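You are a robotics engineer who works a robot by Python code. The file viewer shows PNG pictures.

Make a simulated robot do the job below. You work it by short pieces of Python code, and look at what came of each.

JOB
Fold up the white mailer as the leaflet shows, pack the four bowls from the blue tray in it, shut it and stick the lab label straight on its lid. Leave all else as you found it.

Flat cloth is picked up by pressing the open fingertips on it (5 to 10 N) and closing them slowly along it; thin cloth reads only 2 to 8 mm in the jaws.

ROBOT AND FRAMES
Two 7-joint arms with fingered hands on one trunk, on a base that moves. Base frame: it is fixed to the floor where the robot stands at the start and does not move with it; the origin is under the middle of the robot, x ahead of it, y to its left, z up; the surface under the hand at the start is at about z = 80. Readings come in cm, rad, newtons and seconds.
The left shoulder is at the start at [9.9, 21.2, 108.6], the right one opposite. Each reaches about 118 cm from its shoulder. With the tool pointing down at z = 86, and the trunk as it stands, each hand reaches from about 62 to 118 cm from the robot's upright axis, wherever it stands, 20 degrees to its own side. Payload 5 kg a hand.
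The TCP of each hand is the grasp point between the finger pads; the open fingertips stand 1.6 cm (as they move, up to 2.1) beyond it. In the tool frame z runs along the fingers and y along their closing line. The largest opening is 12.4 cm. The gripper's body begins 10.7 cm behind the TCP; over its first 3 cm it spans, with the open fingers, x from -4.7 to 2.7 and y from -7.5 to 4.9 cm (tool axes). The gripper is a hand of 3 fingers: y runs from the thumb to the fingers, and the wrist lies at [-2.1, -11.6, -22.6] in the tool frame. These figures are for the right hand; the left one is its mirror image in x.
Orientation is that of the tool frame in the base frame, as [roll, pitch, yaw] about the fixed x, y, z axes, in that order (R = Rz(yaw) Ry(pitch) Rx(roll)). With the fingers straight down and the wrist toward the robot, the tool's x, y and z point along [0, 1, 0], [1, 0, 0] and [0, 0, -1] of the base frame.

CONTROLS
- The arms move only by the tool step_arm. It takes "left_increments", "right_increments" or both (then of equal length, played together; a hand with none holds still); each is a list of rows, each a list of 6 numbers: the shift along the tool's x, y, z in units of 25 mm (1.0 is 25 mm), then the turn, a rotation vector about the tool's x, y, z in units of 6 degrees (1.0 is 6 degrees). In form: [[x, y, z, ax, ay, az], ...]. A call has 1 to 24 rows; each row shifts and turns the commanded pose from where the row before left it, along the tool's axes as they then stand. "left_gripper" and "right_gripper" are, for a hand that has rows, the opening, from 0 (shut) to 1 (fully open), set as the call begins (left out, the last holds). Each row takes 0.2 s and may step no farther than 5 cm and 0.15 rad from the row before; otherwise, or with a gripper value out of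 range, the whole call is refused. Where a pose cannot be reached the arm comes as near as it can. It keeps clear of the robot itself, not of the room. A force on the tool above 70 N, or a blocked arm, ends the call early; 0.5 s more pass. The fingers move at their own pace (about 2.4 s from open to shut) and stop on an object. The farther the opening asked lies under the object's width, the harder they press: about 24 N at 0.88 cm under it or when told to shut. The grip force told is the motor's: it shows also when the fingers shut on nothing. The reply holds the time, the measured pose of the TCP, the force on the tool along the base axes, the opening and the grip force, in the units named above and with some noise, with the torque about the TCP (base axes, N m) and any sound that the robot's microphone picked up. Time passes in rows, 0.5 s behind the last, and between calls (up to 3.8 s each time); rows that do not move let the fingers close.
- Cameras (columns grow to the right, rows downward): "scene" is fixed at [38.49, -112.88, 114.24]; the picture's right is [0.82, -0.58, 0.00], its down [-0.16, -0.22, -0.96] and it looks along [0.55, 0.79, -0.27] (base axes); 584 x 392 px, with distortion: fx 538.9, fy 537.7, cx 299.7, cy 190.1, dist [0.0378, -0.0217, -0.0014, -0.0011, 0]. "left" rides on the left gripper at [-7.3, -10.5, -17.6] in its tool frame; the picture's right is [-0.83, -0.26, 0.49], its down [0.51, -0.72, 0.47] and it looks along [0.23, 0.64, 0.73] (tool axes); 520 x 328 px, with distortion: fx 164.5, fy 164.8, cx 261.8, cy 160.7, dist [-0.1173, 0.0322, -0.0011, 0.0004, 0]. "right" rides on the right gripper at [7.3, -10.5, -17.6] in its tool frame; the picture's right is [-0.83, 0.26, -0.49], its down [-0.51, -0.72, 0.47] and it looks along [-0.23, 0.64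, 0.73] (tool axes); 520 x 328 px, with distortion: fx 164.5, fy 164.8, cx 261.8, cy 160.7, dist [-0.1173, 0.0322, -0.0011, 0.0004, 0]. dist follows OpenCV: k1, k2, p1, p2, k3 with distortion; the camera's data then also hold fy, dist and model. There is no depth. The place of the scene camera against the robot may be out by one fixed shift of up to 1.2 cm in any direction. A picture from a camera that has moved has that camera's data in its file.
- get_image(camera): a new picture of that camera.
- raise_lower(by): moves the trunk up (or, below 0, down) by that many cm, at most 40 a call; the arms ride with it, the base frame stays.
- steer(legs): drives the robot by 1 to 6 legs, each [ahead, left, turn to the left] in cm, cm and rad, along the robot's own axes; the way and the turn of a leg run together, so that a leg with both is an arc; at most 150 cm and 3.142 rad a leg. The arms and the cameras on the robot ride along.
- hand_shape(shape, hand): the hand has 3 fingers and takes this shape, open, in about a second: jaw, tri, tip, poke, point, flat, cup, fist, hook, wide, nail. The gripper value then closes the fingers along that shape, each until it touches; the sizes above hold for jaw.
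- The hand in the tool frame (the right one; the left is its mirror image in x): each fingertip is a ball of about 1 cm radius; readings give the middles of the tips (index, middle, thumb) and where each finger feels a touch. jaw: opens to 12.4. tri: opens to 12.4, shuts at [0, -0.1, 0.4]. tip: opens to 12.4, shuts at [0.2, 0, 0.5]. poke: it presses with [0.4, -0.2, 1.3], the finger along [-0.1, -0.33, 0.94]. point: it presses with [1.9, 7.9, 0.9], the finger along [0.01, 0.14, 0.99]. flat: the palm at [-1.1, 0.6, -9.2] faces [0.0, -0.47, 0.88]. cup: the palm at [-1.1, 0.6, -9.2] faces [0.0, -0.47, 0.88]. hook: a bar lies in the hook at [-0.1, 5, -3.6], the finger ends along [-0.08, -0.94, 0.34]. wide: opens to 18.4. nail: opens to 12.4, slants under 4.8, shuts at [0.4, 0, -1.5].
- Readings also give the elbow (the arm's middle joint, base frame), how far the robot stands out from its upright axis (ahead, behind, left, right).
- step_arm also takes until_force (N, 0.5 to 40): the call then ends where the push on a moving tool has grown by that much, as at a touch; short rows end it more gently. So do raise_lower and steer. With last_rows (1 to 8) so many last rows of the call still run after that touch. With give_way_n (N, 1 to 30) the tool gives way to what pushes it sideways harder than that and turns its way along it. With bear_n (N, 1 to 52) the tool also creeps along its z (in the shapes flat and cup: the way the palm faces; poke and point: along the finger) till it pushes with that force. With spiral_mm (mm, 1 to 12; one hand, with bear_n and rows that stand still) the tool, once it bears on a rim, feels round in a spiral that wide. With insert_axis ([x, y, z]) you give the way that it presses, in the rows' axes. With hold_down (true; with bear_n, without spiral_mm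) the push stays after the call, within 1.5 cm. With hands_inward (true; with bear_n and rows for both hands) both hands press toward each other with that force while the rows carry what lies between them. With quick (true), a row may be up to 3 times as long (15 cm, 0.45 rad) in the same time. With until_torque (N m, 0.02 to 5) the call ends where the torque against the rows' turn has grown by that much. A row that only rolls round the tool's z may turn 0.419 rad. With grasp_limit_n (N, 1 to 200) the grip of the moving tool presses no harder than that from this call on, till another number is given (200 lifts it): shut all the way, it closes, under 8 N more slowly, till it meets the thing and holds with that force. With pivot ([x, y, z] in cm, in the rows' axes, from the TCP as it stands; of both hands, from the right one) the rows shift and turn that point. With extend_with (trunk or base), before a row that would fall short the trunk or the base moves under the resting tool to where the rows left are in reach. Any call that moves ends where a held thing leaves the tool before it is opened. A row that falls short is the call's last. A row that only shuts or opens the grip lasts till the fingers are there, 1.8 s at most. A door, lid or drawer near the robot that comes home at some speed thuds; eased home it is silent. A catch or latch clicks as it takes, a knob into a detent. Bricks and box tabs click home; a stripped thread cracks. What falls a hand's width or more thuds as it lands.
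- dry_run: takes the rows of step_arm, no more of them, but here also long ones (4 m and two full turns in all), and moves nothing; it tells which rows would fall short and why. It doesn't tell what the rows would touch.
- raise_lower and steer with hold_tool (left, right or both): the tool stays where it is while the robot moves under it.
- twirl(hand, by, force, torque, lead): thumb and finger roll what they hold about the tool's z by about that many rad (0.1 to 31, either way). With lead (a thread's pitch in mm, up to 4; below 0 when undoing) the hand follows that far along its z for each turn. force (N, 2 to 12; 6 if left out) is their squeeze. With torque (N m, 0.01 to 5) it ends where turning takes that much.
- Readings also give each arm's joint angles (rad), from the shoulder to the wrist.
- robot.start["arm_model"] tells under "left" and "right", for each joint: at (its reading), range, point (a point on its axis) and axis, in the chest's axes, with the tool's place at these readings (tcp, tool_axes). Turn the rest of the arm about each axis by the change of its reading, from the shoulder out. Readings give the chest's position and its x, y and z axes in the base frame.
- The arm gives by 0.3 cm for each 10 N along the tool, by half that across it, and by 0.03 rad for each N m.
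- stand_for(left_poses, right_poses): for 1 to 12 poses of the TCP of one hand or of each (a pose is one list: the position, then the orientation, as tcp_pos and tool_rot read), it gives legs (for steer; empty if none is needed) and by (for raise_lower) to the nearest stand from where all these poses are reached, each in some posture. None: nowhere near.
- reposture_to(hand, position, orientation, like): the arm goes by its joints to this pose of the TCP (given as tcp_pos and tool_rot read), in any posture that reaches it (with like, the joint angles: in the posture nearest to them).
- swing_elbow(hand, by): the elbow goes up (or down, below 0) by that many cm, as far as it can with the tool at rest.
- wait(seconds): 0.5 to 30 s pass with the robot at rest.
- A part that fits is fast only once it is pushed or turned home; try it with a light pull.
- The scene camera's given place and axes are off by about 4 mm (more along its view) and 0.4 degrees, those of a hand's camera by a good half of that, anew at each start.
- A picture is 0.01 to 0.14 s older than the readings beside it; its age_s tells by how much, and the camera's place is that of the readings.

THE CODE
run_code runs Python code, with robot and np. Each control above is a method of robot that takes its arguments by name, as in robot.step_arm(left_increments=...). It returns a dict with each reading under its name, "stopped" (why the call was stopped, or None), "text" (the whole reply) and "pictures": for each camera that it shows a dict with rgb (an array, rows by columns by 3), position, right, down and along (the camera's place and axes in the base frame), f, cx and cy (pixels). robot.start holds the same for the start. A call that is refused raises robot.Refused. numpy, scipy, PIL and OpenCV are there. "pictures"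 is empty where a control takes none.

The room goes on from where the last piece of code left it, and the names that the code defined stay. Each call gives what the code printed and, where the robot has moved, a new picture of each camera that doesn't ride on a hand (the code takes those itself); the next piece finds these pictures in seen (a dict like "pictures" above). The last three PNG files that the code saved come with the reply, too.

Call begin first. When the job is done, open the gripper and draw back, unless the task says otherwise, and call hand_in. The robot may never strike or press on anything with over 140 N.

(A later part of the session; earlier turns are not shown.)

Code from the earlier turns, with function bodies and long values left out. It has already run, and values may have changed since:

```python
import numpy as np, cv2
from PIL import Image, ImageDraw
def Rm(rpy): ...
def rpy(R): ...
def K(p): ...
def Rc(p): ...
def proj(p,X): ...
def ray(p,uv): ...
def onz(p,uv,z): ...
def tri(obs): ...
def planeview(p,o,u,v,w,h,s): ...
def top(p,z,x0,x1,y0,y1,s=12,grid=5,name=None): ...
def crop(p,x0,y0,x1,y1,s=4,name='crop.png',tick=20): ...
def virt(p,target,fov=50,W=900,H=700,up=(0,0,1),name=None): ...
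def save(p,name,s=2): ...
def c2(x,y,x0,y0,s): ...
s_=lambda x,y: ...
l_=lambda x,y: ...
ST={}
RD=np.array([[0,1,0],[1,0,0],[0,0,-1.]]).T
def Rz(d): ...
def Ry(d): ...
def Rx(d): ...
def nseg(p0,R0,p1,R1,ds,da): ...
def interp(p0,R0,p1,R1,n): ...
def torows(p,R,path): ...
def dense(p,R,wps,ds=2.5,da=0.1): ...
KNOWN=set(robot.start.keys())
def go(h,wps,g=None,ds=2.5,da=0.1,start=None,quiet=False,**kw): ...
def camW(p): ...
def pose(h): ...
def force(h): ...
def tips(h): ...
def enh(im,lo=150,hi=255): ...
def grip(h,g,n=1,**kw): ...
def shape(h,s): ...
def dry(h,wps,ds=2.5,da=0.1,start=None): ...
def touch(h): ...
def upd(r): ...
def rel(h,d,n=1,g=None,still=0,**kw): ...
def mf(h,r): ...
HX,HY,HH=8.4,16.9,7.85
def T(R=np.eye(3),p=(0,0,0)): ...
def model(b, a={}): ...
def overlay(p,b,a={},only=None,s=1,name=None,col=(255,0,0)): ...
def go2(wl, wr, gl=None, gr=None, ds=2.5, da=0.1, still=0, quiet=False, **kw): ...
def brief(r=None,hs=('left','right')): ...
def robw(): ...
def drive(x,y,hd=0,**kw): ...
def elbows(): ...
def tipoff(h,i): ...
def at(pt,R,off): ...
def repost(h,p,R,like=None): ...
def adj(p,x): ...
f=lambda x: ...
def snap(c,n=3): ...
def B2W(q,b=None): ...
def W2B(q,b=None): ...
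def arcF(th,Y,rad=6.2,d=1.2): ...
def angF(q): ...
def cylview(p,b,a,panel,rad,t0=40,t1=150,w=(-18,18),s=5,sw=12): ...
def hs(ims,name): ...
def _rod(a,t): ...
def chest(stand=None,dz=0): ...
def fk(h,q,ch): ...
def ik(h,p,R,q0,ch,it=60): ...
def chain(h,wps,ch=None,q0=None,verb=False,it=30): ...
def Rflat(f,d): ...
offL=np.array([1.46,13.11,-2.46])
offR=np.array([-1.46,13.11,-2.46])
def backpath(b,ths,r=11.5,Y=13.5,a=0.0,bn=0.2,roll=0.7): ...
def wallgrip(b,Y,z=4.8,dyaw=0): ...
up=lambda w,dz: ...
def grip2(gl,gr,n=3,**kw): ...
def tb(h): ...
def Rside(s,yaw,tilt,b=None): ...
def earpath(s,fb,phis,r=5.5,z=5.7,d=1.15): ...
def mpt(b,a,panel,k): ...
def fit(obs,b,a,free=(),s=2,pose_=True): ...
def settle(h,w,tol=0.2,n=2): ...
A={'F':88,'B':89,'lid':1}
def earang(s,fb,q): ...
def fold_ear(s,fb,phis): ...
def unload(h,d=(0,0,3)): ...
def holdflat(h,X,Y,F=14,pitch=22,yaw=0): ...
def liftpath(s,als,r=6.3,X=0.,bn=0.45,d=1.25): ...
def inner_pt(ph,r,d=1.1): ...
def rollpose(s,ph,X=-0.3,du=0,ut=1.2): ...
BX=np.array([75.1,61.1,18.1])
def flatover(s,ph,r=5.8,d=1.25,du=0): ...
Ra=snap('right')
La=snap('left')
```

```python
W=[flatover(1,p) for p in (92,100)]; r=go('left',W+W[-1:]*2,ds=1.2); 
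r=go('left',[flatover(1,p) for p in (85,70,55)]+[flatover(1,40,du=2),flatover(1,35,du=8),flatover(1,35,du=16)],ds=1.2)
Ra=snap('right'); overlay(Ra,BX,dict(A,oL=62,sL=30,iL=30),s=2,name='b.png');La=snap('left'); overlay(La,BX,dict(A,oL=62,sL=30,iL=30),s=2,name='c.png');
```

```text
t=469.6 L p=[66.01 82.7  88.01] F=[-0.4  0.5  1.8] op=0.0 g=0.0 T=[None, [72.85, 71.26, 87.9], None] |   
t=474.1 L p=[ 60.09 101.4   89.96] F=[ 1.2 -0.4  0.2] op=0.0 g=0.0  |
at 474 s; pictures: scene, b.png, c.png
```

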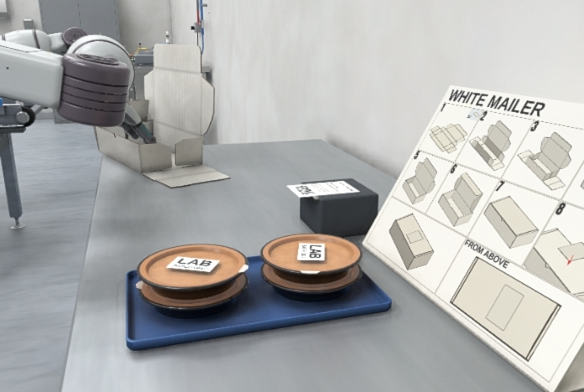

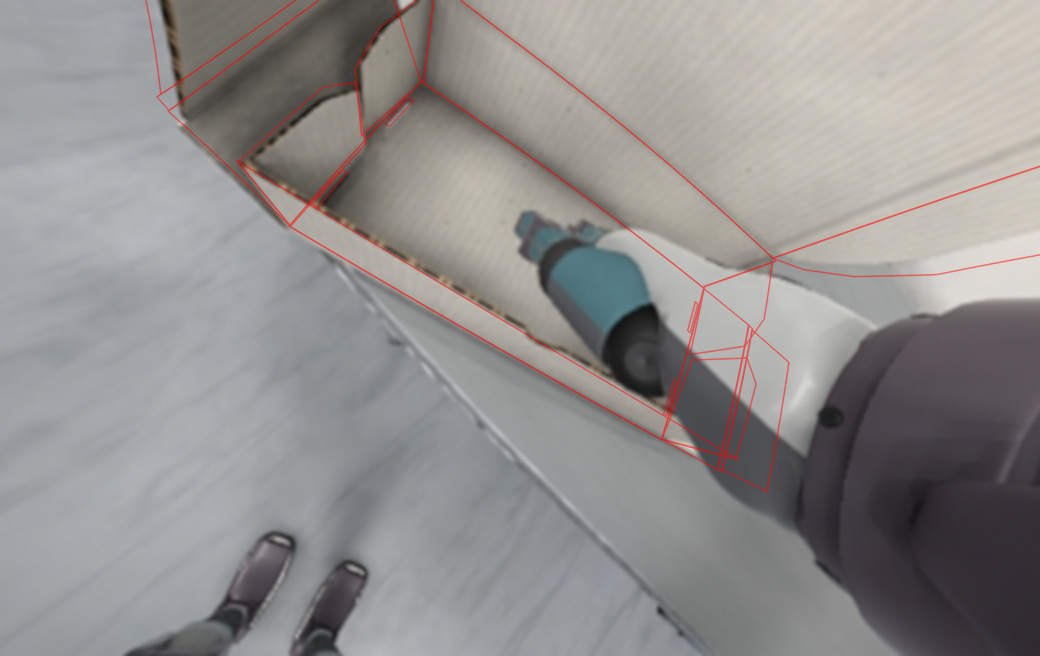

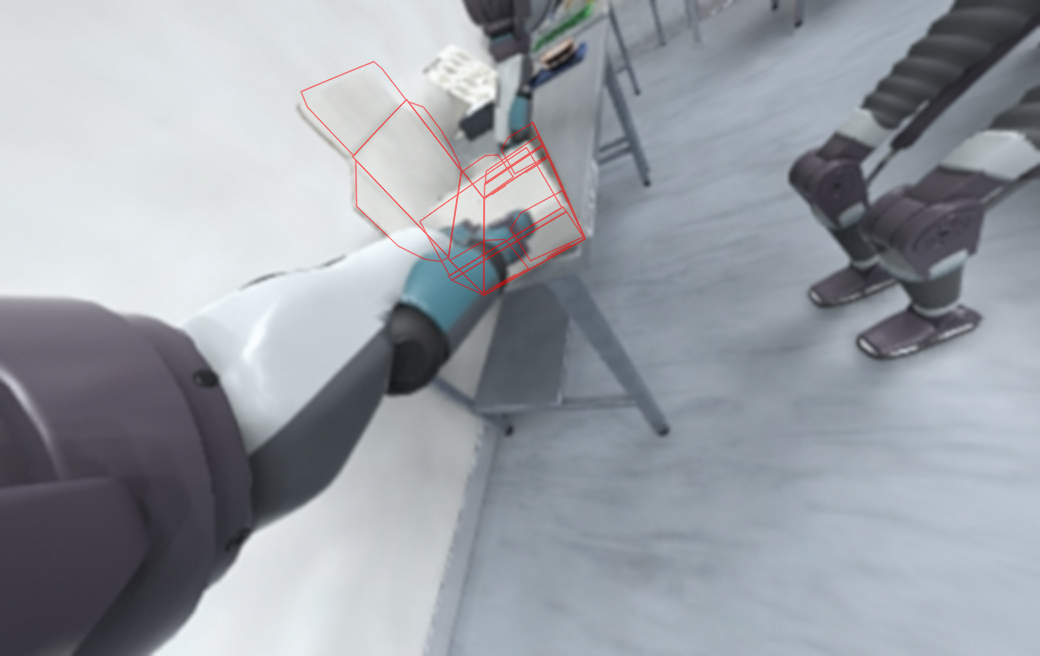

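```python
shape('left','jaw')
def roll(s,phs,ut=1.35,lim=12):
    h='left' if s>0 else 'right'; o='right' if s>0 else 'left'
    for ph in phs:
        w,g,tau=rollpose(s,ph,ut=ut)
        r=go(h,[w,w,w],g=g,ds=0.5,da=0.04,quiet=True,grasp_limit_n=lim)
        ex={k:v for k,v in r.items() if k not in KNOWN and not any(x in k for x in('allow a turn','_touch','mean force','still'))}
        print(ph,[W2B(q).round(1).tolist() for q in tips(h)[[1,2]]],'F',(Rz(-BX[2])@mf(h,r)).round(1),'op',ST[h+'_opening'],ST[h+'_grasp_force'],tb(h),mf(o,r),ex)
w,g,_=rollpose(1,65,du=11,ut=1.35)
r=go('left',[w],g=g); settle('left',w)
r=go('left',[rollpose(1,65,du=3,ut=1.35)[0]],ds=1); print(tb('left'))
roll(1,[65,80,95,110,125])
Ra=snap('right'); overlay(Ra,BX,dict(A,oL=90,sL=62,iL=63),s=2,name='b.png');La=snap('left'); overlay(La,BX,dict(A,oL=90,sL=62,iL=63),s=2,name='c.png');
```

```text
t=476.9 L p=[66.7  85.7  89.56] F=[0.5 0.7 0.3] op=6.55 g=0.1  |   
t=479.9 L p=[69.01 78.5  89.7 ] F=[-0.   0.4  0.4] op=6.56 g=0.0 T=[None, [71.83, 75.12, 91.09], None] |   
[[1.2, 14.3, 11.0]]
65 [[1.2, 11.5, 11.9], [-0.4, 18.2, 6.4]] F [0.5 1.  0.8] op 6.62 0.0 [[1.1, 10.9, 11.0], [-0.4, 17.1, 6.4]] [-0.3 -0.8 13.6] {}
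80 [[1.4, 10.9, 10.5], [-0.2, 18.4, 5.8]] F [ 0.3 -0.1  0.4] op 6.73 0.1 [[1.5, 10.5, 9.4]] [ 0.8 -0.6 13.9] {}
95 [[1.3, 10.4, 9.0], [-0.2, 18.4, 5.5]] F [-0.2  0.4  1.1] op 6.48 0.1 [[1.3, 10.1, 7.9]] [ 0.3 -0.3 13.7] {}
110 [[1.4, 10.5, 7.4], [-0.3, 18.0, 5.2]] F [0.1 1.3 2.7] op 5.76 0.9 [[1.5, 10.3, 6.3], [-0.2, 17.1, 5.2]] [ 0.6 -0.1 13.1] {}
125 [[1.2, 11.0, 5.7], [-0.5, 18.1, 4.5]] F [0.3 1.3 2.9] op 5.04 0.7 [[-1.3, 11.6, 5.0], [0.6, 11.1, 4.6], [-0.4, 17.1, 4.5]] [ 0.7 -0.4 13.1] {}
at 488 s; pictures: scene, b.png, c.png
```

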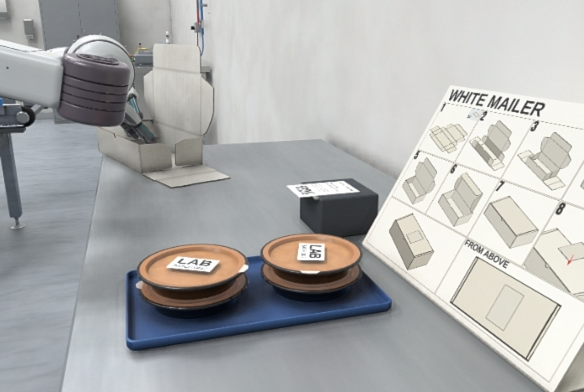

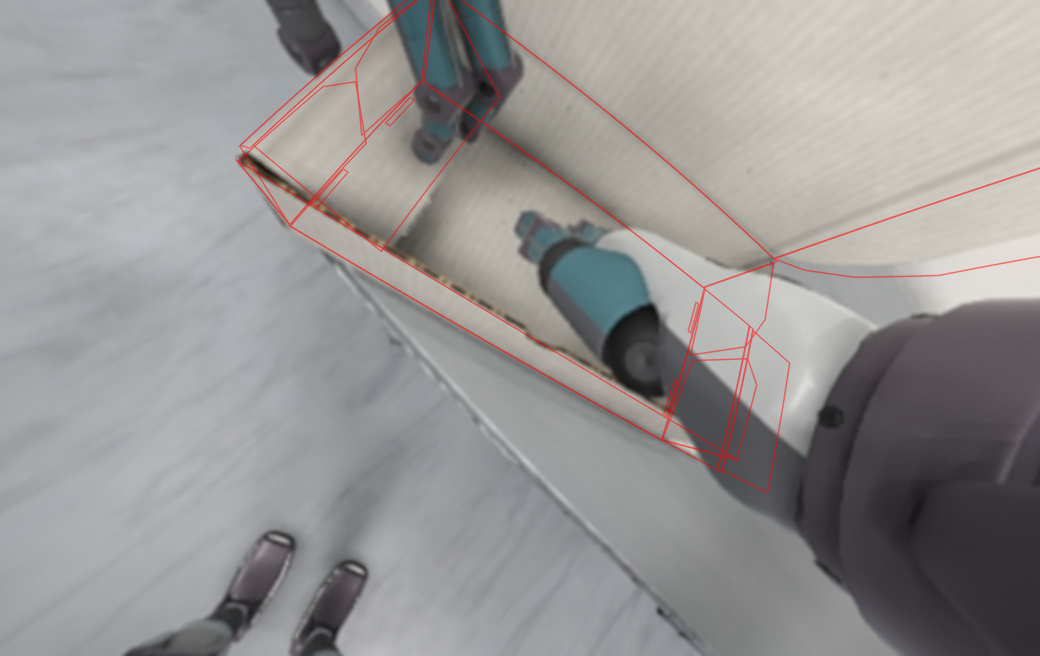

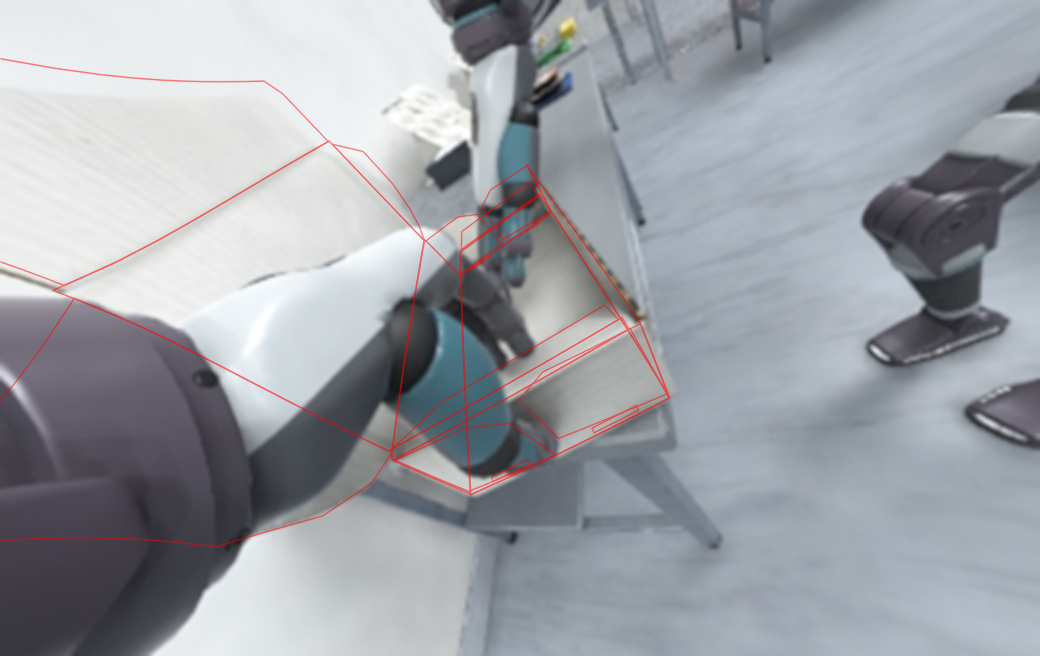

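```python
roll(1,[137,149,160,170,178,184],lim=14)
Ra=snap('right'); overlay(Ra,BX,dict(A,oL=90,sL=90,iL=90),s=2,name='b.png');La=snap('left'); overlay(La,BX,dict(A,oL=90,sL=90,iL=90),s=2,name='c.png');
```

```text
137 [[1.3, 12.0, 4.8], [-0.4, 18.3, 4.3]] F [-0.7 -0.3  2.2] op 4.34 2.0 [[-1.1, 12.7, 4.2], [1.0, 12.2, 3.9], [-0.3, 17.2, 4.3]] [ 0.6  0.2 13.1] {}
149 [[1.2, 12.4, 4.5], [-0.3, 18.0, 4.3]] F [ 0.6 -1.   2. ] op 3.81 5.5 [[-1.1, 13.0, 4.0], [1.3, 13.2, 3.9], [-0.3, 17.1, 4.2]] [ 0.3 -0.5 13.8] {}
160 [[1.3, 14.0, 4.0], [-0.3, 18.0, 3.9]] F [0.5 3.3 4.2] op 2.51 4.2 [[-1.2, 14.8, 3.7], [1.2, 14.9, 3.8], [-0.3, 17.1, 3.9]] [-0.1 -0.8 13.5] {}
170 [[1.5, 14.1, 3.6], [-0.2, 18.0, 3.7]] F [-0.3 -0.7  7.1] op 2.42 13.9 [[-1.0, 14.7, 3.5], [1.4, 14.8, 3.4], [-0.2, 17.2, 3.7]] [ 0.7 -0.  12.8] {}
178 [[1.1, 14.0, 3.7], [-0.5, 17.8, 3.9]] F [ 2.9 -7.   8.5] op 2.43 14.4 [[-1.3, 14.6, 3.5], [1.1, 14.6, 3.5], [-0.5, 17.0, 3.9]] [-0.6  0.2 13.9] {}
184 [[1.2, 14.9, 3.6], [-0.4, 18.6, 3.9]] F [ -0.1 -11.   14.6] op 2.47 14.3 [[-1.3, 15.4, 3.5], [1.2, 15.5, 3.5], [-0.3, 17.8, 3.8]] [-0.6  2.7 13.1] {}
at 496 s; pictures: scene, b.png, c.png
```

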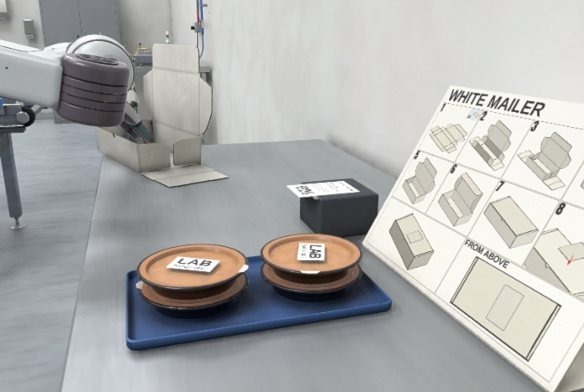

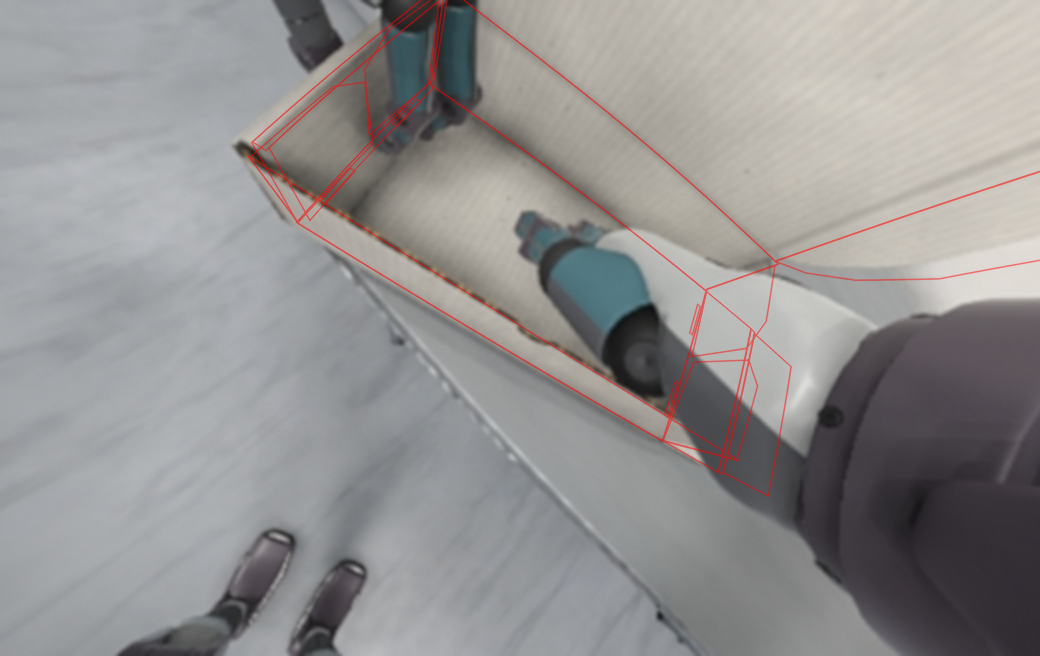

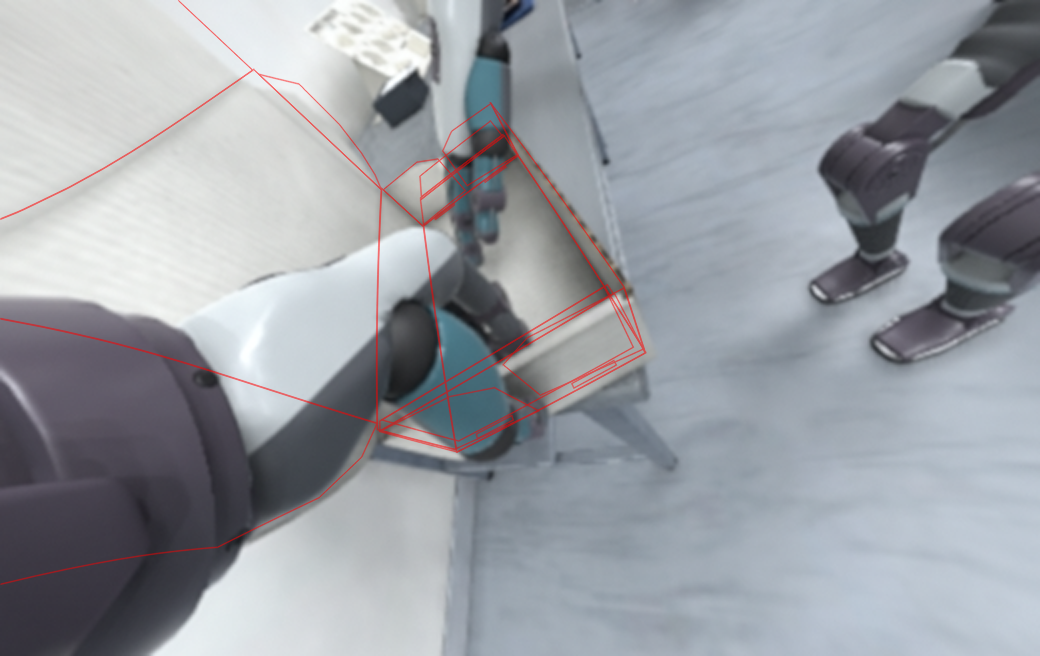

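```python
def FB(h,r): return (Rz(-BX[2])@mf(h,r)).round(1)
def extra(r): return {k:v for k,v in r.items() if k not in KNOWN and not any(x in k for x in('allow a turn','_touch','mean force','still'))}
def relax(h,n=5,target=(0,0,0),gain=0.035,**kw):
    for i in range(n):
        r=rel(h,[0,0,0],1,still=2,**kw) if i==0 else r
        e=mf(h,r)-np.array(target)
        if np.linalg.norm(e)<1.2: break
        r=rel(h,e*gain,1,still=3,**kw)
        print(' relax',FB(h,r),ST[h+'_opening'],ST[h+'_grasp_force'],tb(h),extra(r))
    return r
r=relax('left')
for lim in (20,30):
    r=grip('left',0,4,grasp_limit_n=lim); print(lim,FB('left',r),ST['left_opening'],ST['left_grasp_force'],tb('left'),extra(r))
Ra=snap('right'); save(Ra,'b.png'); La=snap('left'); save(La,'c.png')
```

```text
relax [-1.  -4.9  6.7] 2.39 13.9 [[-1.3, 15.3, 3.4], [1.2, 15.2, 3.4], [-0.4, 17.6, 4.0]] {}
 relax [-0.6 -2.6  3. ] 2.36 14.1 [[-1.3, 15.3, 3.4], [1.1, 15.3, 3.5], [-0.4, 17.7, 3.9]] {}
 relax [ 0.4 -0.9  2.8] 2.33 13.7 [[-1.2, 15.4, 3.3], [1.2, 15.4, 3.6], [-0.4, 17.7, 4.0]] {}
 relax [ 0.4 -0.4  0.3] 2.27 13.5 [[-1.2, 15.4, 3.4], [1.0, 15.5, 3.4], [-0.4, 17.7, 4.0]] {}
20 [-0.2  0.1  0.4] 2.19 20.0 [[-1.2, 15.4, 3.5], [1.2, 15.5, 3.6], [-0.3, 17.8, 4.0]] {}
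30 [0.1 0.7 0.8] 2.03 23.9 [[-1.2, 15.5, 3.6], [1.2, 15.6, 3.5], [-0.3, 17.7, 4.0]] {}
at 503 s; pictures: scene, b.png, c.png
```

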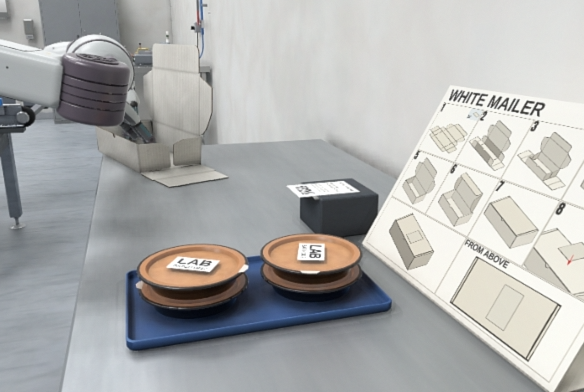

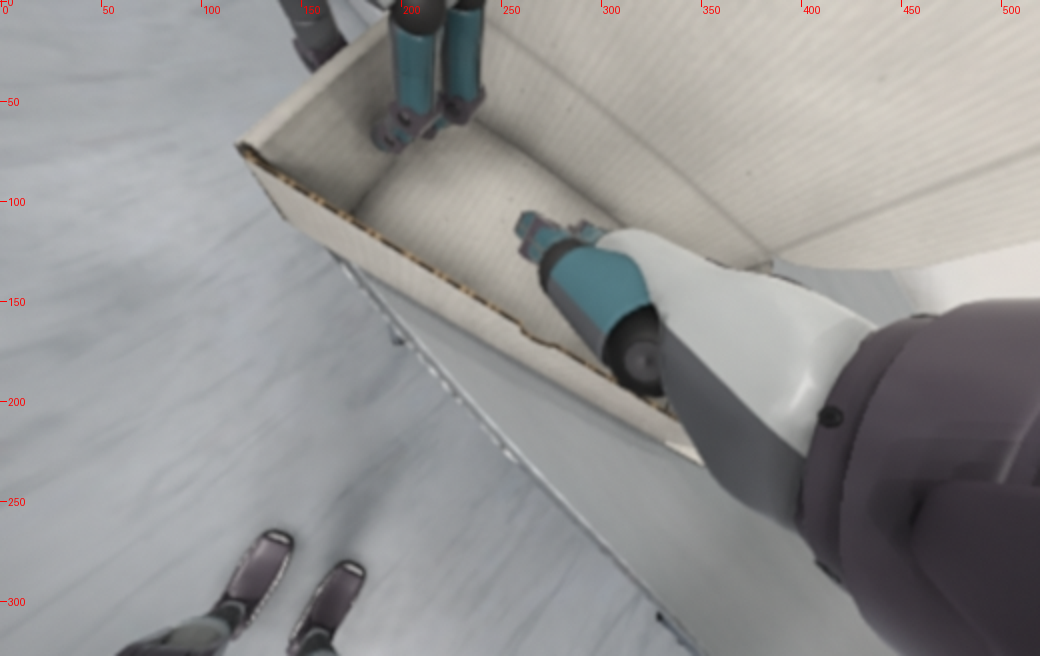

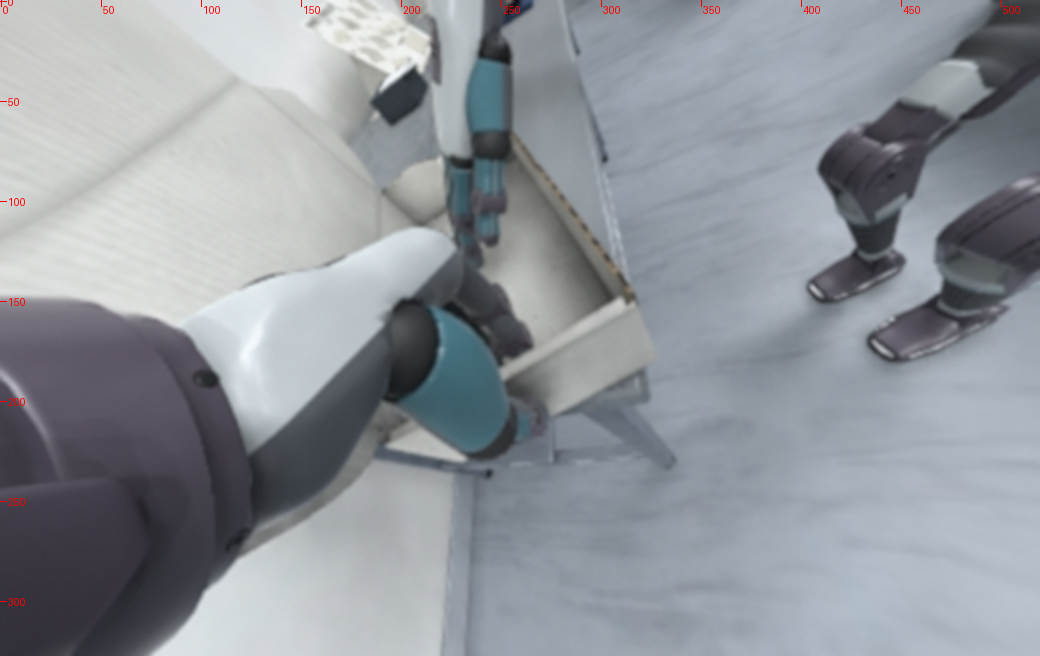

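```python
Ra=snap('right',8); La=snap('left',8)
BX2,_=fit([(Ra,(283,219),'base',3),(Ra,(236,146),'oL',2),(La,(655,355),'base',3)],BX,dict(A,oL=90))
print([W2B(q,BX2) for q in onz(Ra,[(179,106),(197,82)],80.25)])
v=virt(Ra,B2W([-2,16,4]),fov=45,W=1100,H=850); im=v['rgb']; Image.fromarray(enh(im,30,200)).save('a.png')
v=virt(La,B2W([-4,16,5]),fov=60,W=1000,H=800); im=v['rgb']; Image.fromarray(enh(im,60,240)).save('b.png')
```

```text
fit [67.01 56.82 -8.64] {} res [1.4, 2.3, -0.5, -1.2, 0.3, 0.8]
[array([-3.83, 15.48,  0.15]), array([ 0.44, 17.96,  0.15])]
at 503 s; pictures: a.png, b.png
```

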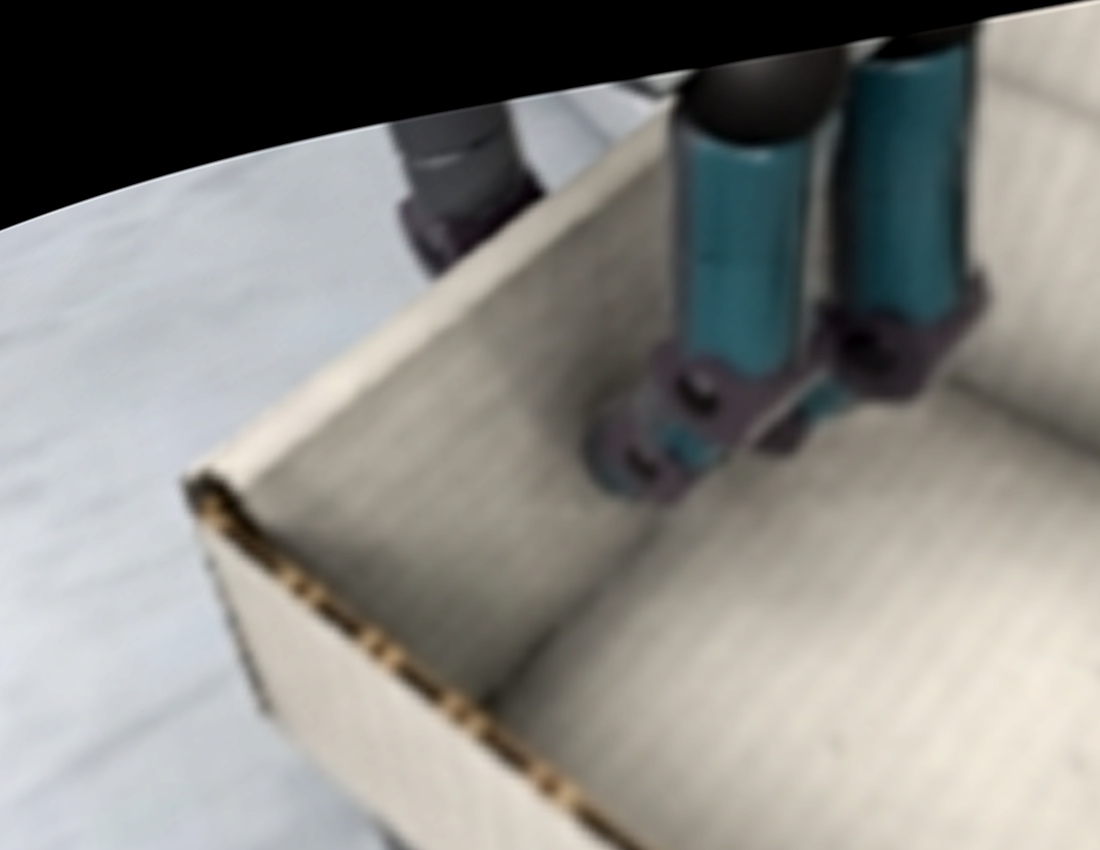

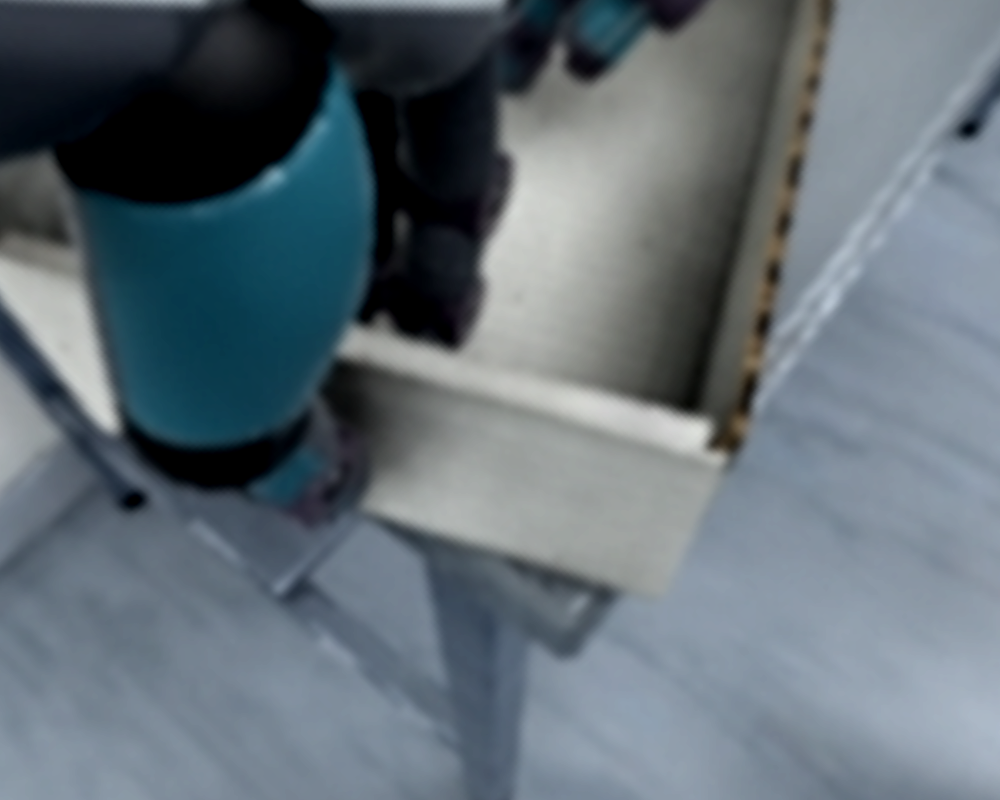

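```python
va=virt(Ra,B2W([-2,16,4]),fov=45,W=1100,H=850); vb=virt(La,B2W([-4,16,5]),fov=60,W=1000,H=800)
for n,a,b in [('outer top',(187,480),(727,458)),('spine outer',(208,468),(708,448)),('spine inner',(246,480),(712,418)),('base corner',(266,715),(665,593))]:
    q,e=tri([(va,a),(vb,b)]); print(n,W2B(q),e)
print([W2B(q) for q in onz(va,[(490,700),(560,620),(655,520)],80.25)])
```

```text
outer top [-8.93 17.46  7.64] [0.14, 0.14]
spine outer [-8.56 17.37  7.66] [0.12, 0.12]
spine inner [-8.43 16.71  7.75] [0.19, 0.19]
base corner [-8.93 17.37  0.37] [0.09, 0.09]
[array([-5.67, 14.38,  0.15]), array([-3.38, 14.53,  0.15]), array([-0.08, 14.63,  0.15])]
at 503 s; pictures: none, as the robot has not moved
```

```python
BX[:2]+=(Rz(18)@[-0.3,0.5,0])[:2]
def st(h,r): print([W2B(q).round(1).tolist() for q in tips(h)],FB(h,r),ST[h+'_opening'],ST[h+'_grasp_force'],tb(h),extra(r),r['stopped'] or '')
r=grip('left',0,3,grasp_limit_n=5); st('left',r)
for i in range(4):
    r=rel('left',Rz(18)@[0,-.1,-.55],2,still=2); st('left',r)
r=relax('left')
r=grip('left',0,5,grasp_limit_n=200); st('left',r)
r=relax('left')
Ra=snap('right'); save(Ra,'b.png')
```

```text
[[-0.8, 14.2, 3.7], [1.6, 14.3, 3.7], [-0.0, 18.1, 3.9]] [0.1 0.7 1.4] 2.03 5.7 [[-0.8, 15.1, 3.5], [1.6, 15.0, 3.5], [0.0, 17.2, 4.0]] {} 
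[[-0.8, 14.0, 3.4], [1.6, 14.2, 3.5], [0.0, 18.0, 3.6]] [-0.6  2.2  7.4] 1.95 5.6 [[-0.9, 14.8, 3.1], [1.6, 14.8, 3.2], [-0.0, 17.1, 3.7]] {} 
[[-0.9, 13.9, 3.0], [1.5, 14.0, 3.0], [-0.1, 17.9, 3.2]] [-0.9  2.1  9.3] 1.94 4.6 [[-1.1, 14.7, 2.6], [1.5, 14.8, 2.8], [-0.1, 17.1, 3.3]] {} 
[[-0.8, 13.8, 2.4], [1.6, 13.8, 2.4], [-0.0, 17.9, 2.6]] [-0.6  3.3 10.8] 1.98 4.9 [[-0.9, 14.5, 2.2], [1.6, 14.6, 2.2], [-0.1, 17.1, 2.6]] {} 
[[-0.8, 13.8, 2.0], [1.5, 13.8, 2.0], [-0.0, 18.0, 2.2]] [ 0.3  2.4 12.6] 2.02 4.9 [[-1.0, 14.5, 1.7], [1.7, 14.5, 1.9], [0.0, 17.3, 2.2]] {} 
 relax [-0.5  1.5  5.9] 2.06 5.2 [[-0.9, 14.3, 1.7], [1.6, 14.3, 1.7], [0.0, 17.2, 2.3]] {}
 relax [ 1.2 -1.   1.4] 2.13 4.9 [[-0.9, 14.5, 1.7], [1.6, 14.5, 1.8], [0.0, 17.2, 2.3]] {}
 relax [ 0.1 -1.   0.7] 2.14 5.5 [[-0.9, 14.4, 1.7], [1.6, 14.5, 1.7], [-0.0, 17.2, 2.3]] {}
 relax [ 0.7 -0.   0.4] 2.14 5.1 [[-0.9, 14.5, 1.7], [1.6, 14.5, 1.7], [0.0, 17.2, 2.4]] {}
[[-0.8, 14.3, 1.9], [1.6, 14.2, 1.8], [-0.0, 17.5, 2.2]] [0.3 2.2 0.3] 1.79 24.3 [[-0.8, 14.9, 1.9], [1.5, 15.0, 1.8], [-0.1, 16.7, 2.2]] {} 
 relax [0.2 4.8 0. ] 1.12 24.2 [[-0.8, 15.4, 2.1], [1.6, 15.5, 2.1], [0.1, 16.4, 2.4]] {}
 relax [ 0.3  2.1 -0.1] 1.09 23.7 [[-0.8, 15.4, 2.1], [1.6, 15.5, 2.1], [0.2, 16.4, 2.4]] {}
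 relax [-0.4  0.9 -0.3] 1.07 23.5 [[-0.9, 15.7, 2.0], [1.5, 15.6, 2.1], [-0.0, 16.5, 2.5]] {}
at 519 s; pictures: scene, b.png
```

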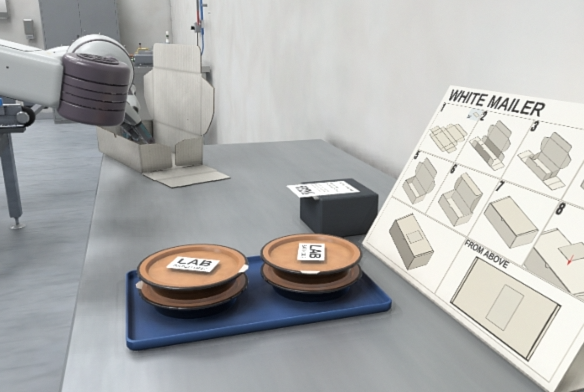

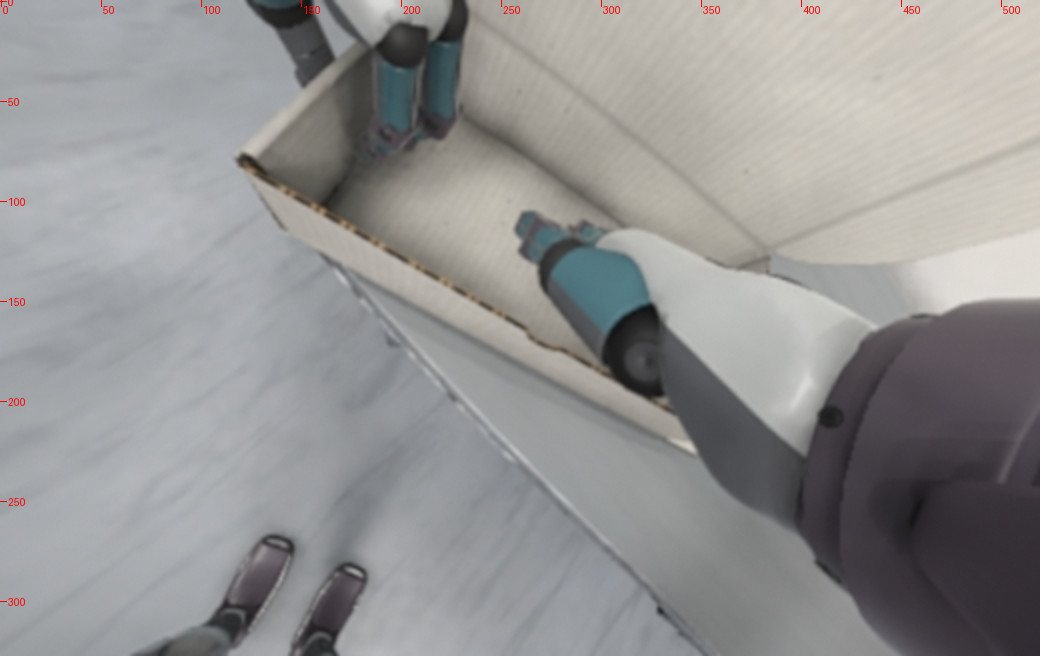

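```python
print([k for k in ST if k not in KNOWN])
r=upd(robot.wait(seconds=2)); st('left',r)
Ra=snap('right',8); La=snap('left',8)
va=virt(Ra,B2W([-2,16,4]),fov=45,W=1100,H=850); Image.fromarray(enh(va['rgb'],30,200)).save('a.png')
vb=virt(La,B2W([-4,16,5]),fov=60,W=1000,H=800); Image.fromarray(enh(vb['rgb'],60,240)).save('b.png')
```

```text
["right joints allow a turn about the tool's z of", "left joints allow a turn about the tool's z of", 'left_mean force', 'right_mean force', 'stopped in row 11 (left hand)', 'left_still pressing with', 'stopped in row 15 (right hand)', 'stopped in row 15 (left hand)', 'stopped in row 6 (left hand)', 'stopped in row 7 (right hand)', 'stopped in row 7 (left hand)', 'stopped in row 9 (right hand)', 'stopped in row 2 (right hand)', 'stopped in row 8 (left hand)', 'left_touch', 'right_touch']
[[-0.9, 14.9, 2.1], [1.4, 14.9, 2.1], [-0.1, 17.4, 2.5]] [ 0.6 -0.1 -0.7] 1.07 23.7 [[-0.9, 15.7, 2.1], [1.5, 15.6, 2.2], [0.0, 16.5, 2.4]] {}
at 521 s; pictures: scene, a.png, b.png
```

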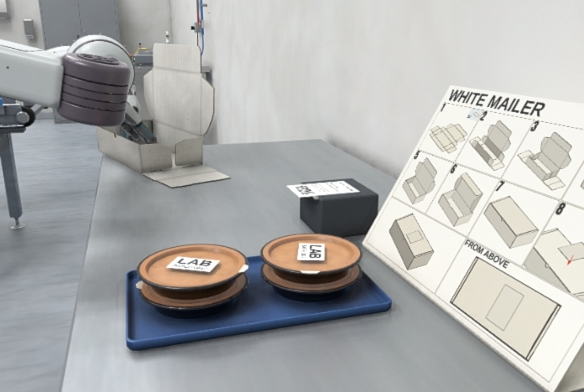

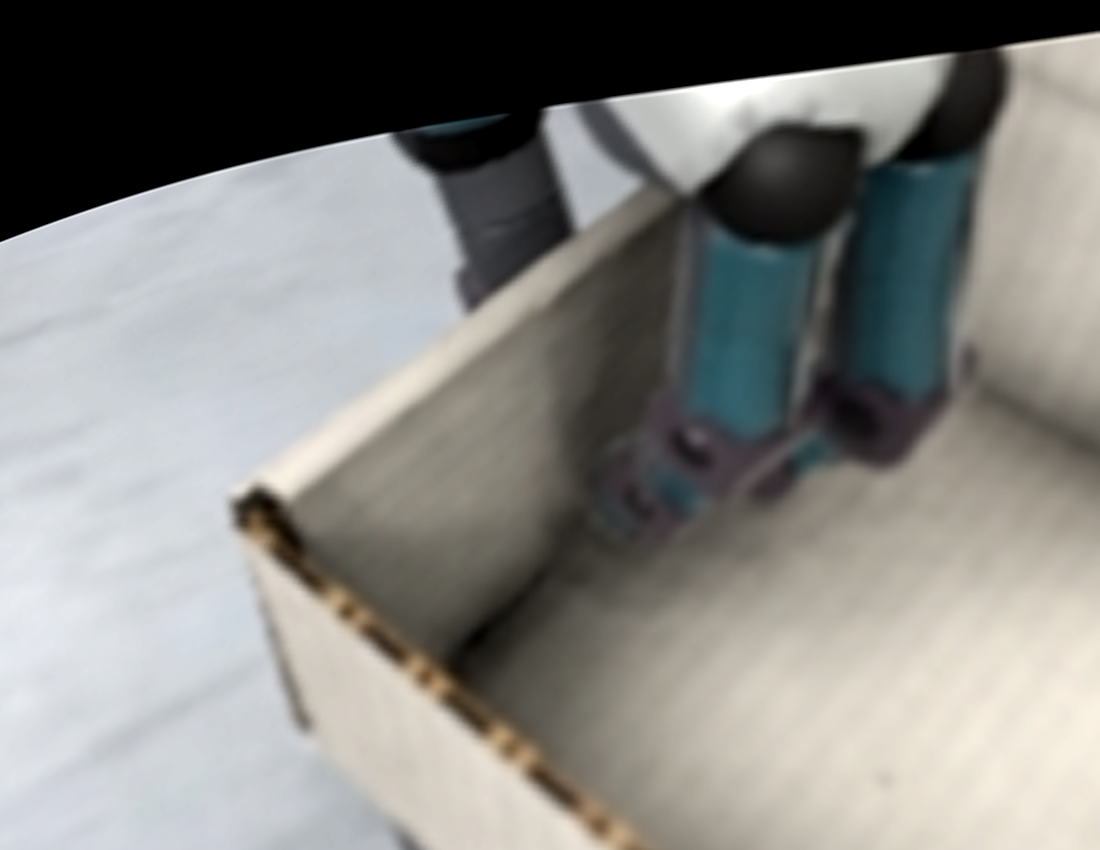

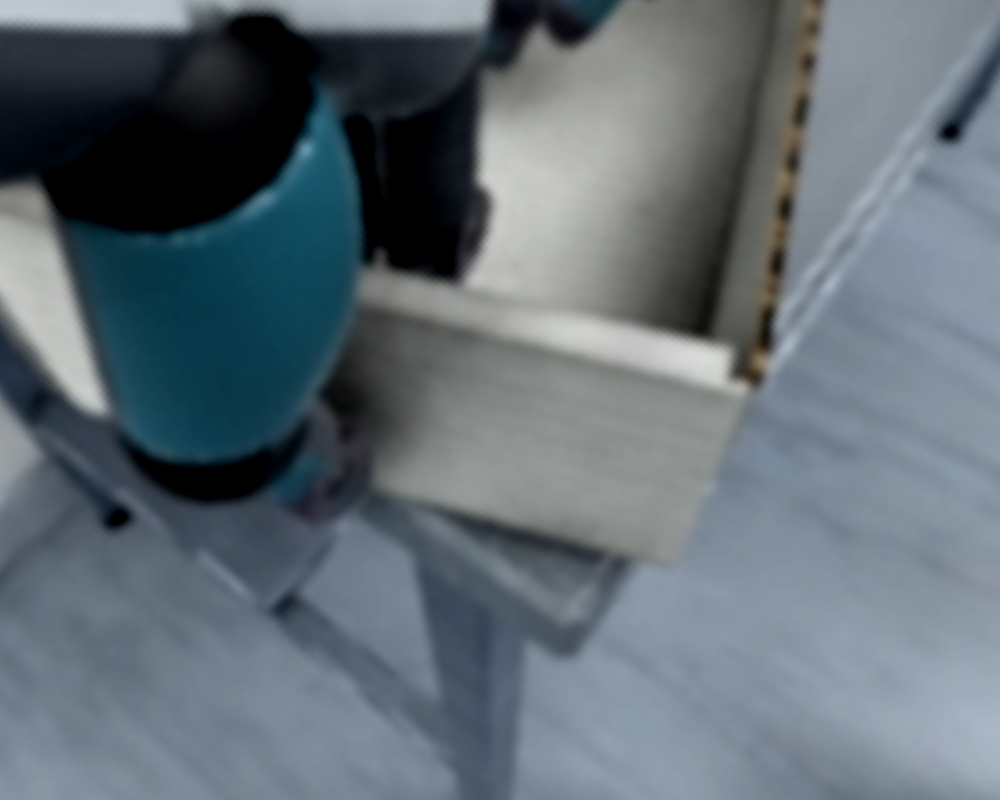

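```python
for g in (0.09,0.13,0.19):
    r=grip('left',g,4); st('left',r)
Ra=snap('right',6)
va=virt(Ra,B2W([-2,16,4]),fov=45,W=1100,H=850); Image.fromarray(enh(va['rgb'],30,200)).save('a.png')
```

```text
[[-0.9, 14.9, 2.3], [1.5, 14.9, 2.3], [0.0, 17.7, 2.6]] [-0.1 -0.5 -2.2] 1.22 3.9 [[-0.9, 15.7, 2.2], [1.4, 15.7, 2.4], [0.0, 16.7, 2.7]] {'heard': 'click, click'} 
[[-0.7, 14.6, 2.2], [1.5, 14.6, 2.3], [0.1, 17.8, 2.6]] [-0.3 -0.6  0.2] 1.55 0.1 [[-0.9, 15.5, 2.2]] {} 
[[-0.9, 14.1, 2.1], [1.5, 14.1, 2.1], [-0.0, 18.4, 2.5]] [ 0.1 -0.   0. ] 2.16 0.1 [] {}
at 526 s; pictures: scene, a.png
```

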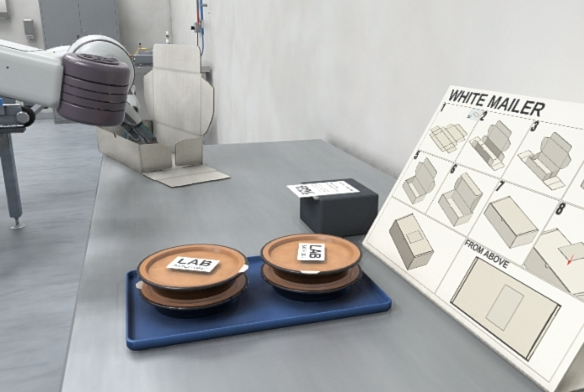

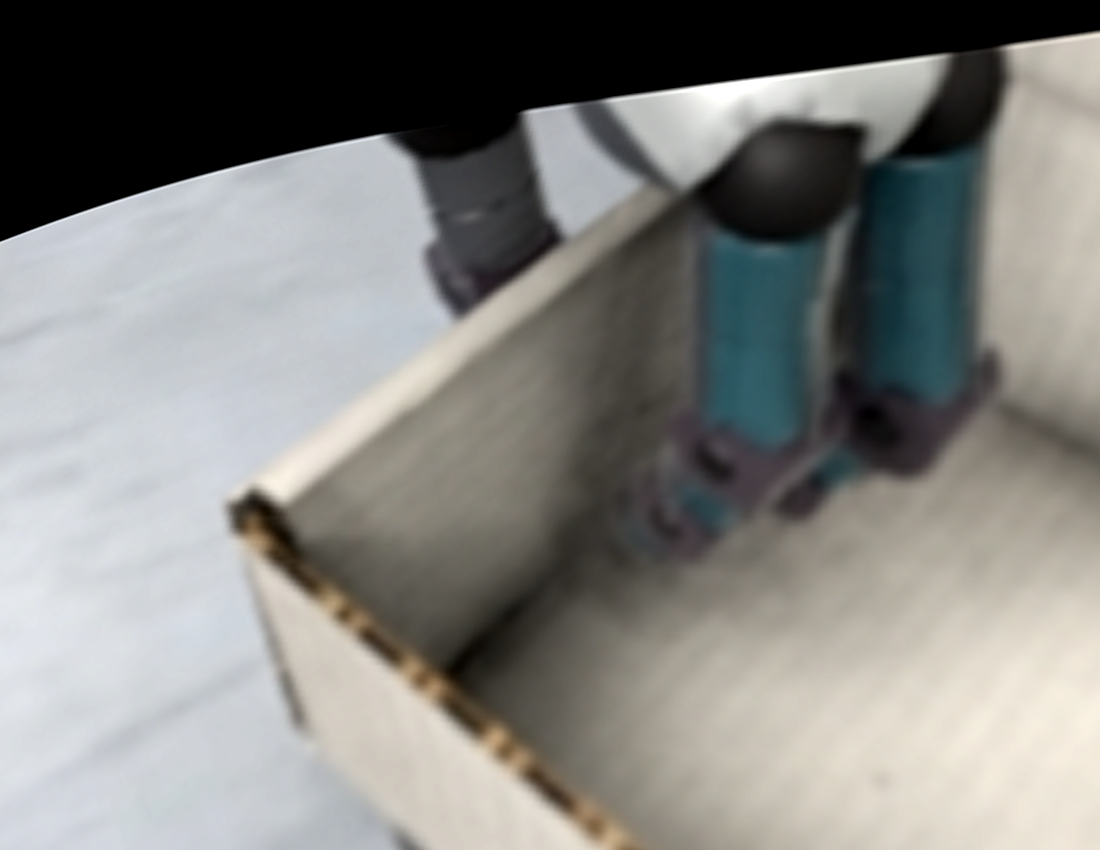

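```python
_upd=upd
def upd(r):
    if r.get('heard'): print('   *** HEARD:',r['heard'],'t',r.get('t'))
    return _upd(r)
A.update(oL=90,sL=90,iL=90,eFL=90,eBL=90,F=88)
r=grip('left',0.32,2)
r=rel('left',[0,0,13],6); 
unload('right',(0,0,3))
r=go('right',[at(B2W([-2,-6,16]),Rz(18)@Ry(10)@RD,offR),at(B2W([-8,-18,18]),Rz(10)@RD,offR)],quiet=True)
shape('right','jaw')
r=go('left',[(B2W([-12,16,18]),Rz(10)@RD)],quiet=True)
bt=np.array([73.5,45,-35.]); seq=[BX+(bt-BX)*i/5 for i in range(6)]
B0=BX.copy()
for stn in [robw(),(0,60,-8),(0,70,-10),(3,75,-20),(8,85,-30)]:
    ch=chest(stn); BX=bt
    print(np.round(stn),chain('left',[wallgrip(b,11) for b in seq],ch),chain('right',[wallgrip(b,-11) for b in seq],ch),'|',chain('right',liftpath(-1,range(-15,91,15),X=-3.5),ch),chain('right',[rollpose(-1,ph)[0] for ph in range(60,181,20)],ch),chain('left',[at(B2W([1.2,3.5,1.1]),Rz(-35)@Ry(24)@RD,offL)],ch))
BX=B0
La=snap('left'); Ra=snap('right'); overlay(La,BX,A,s=2,name='a.png'); overlay(Ra,BX,A,s=2,name='b.png');
```

```text
[ 6. 40. 18.] (np.float64(0.0), np.float64(0.23)) (np.float64(0.0), np.float64(0.06)) | (np.float64(1.9), np.float64(0.0)) (np.float64(0.0), np.float64(0.05)) (np.float64(0.0), np.float64(0.58))
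[ 0 60 -8] (np.float64(0.0), np.float64(0.17)) (np.float64(0.0), np.float64(0.24)) | (np.float64(51.0), np.float64(0.0)) (np.float64(0.0), np.float64(0.15)) (np.float64(0.0), np.float64(0.59))
[  0  70 -10] (np.float64(0.0), np.float64(0.25)) (np.float64(0.0), np.float64(0.24)) | (np.float64(48.3), np.float64(0.0)) (np.float64(0.0), np.float64(0.65)) (np.float64(0.0), np.float64(0.59))
[  3  75 -20] (np.float64(0.0), np.float64(0.15)) (np.float64(0.0), np.float64(0.28)) | (np.float64(0.0), np.float64(0.7)) (np.float64(0.0), np.float64(0.74)) (np.float64(0.0), np.float64(0.57))
[  8  85 -30] (np.float64(0.0), np.float64(0.13)) (np.float64(0.0), np.float64(0.31)) | (np.float64(0.0), np.float64(0.77)) (np.float64(0.0), np.float64(0.63)) (np.float64(0.0), np.float64(0.55))
at 537 s; pictures: scene, a.png, b.png
```

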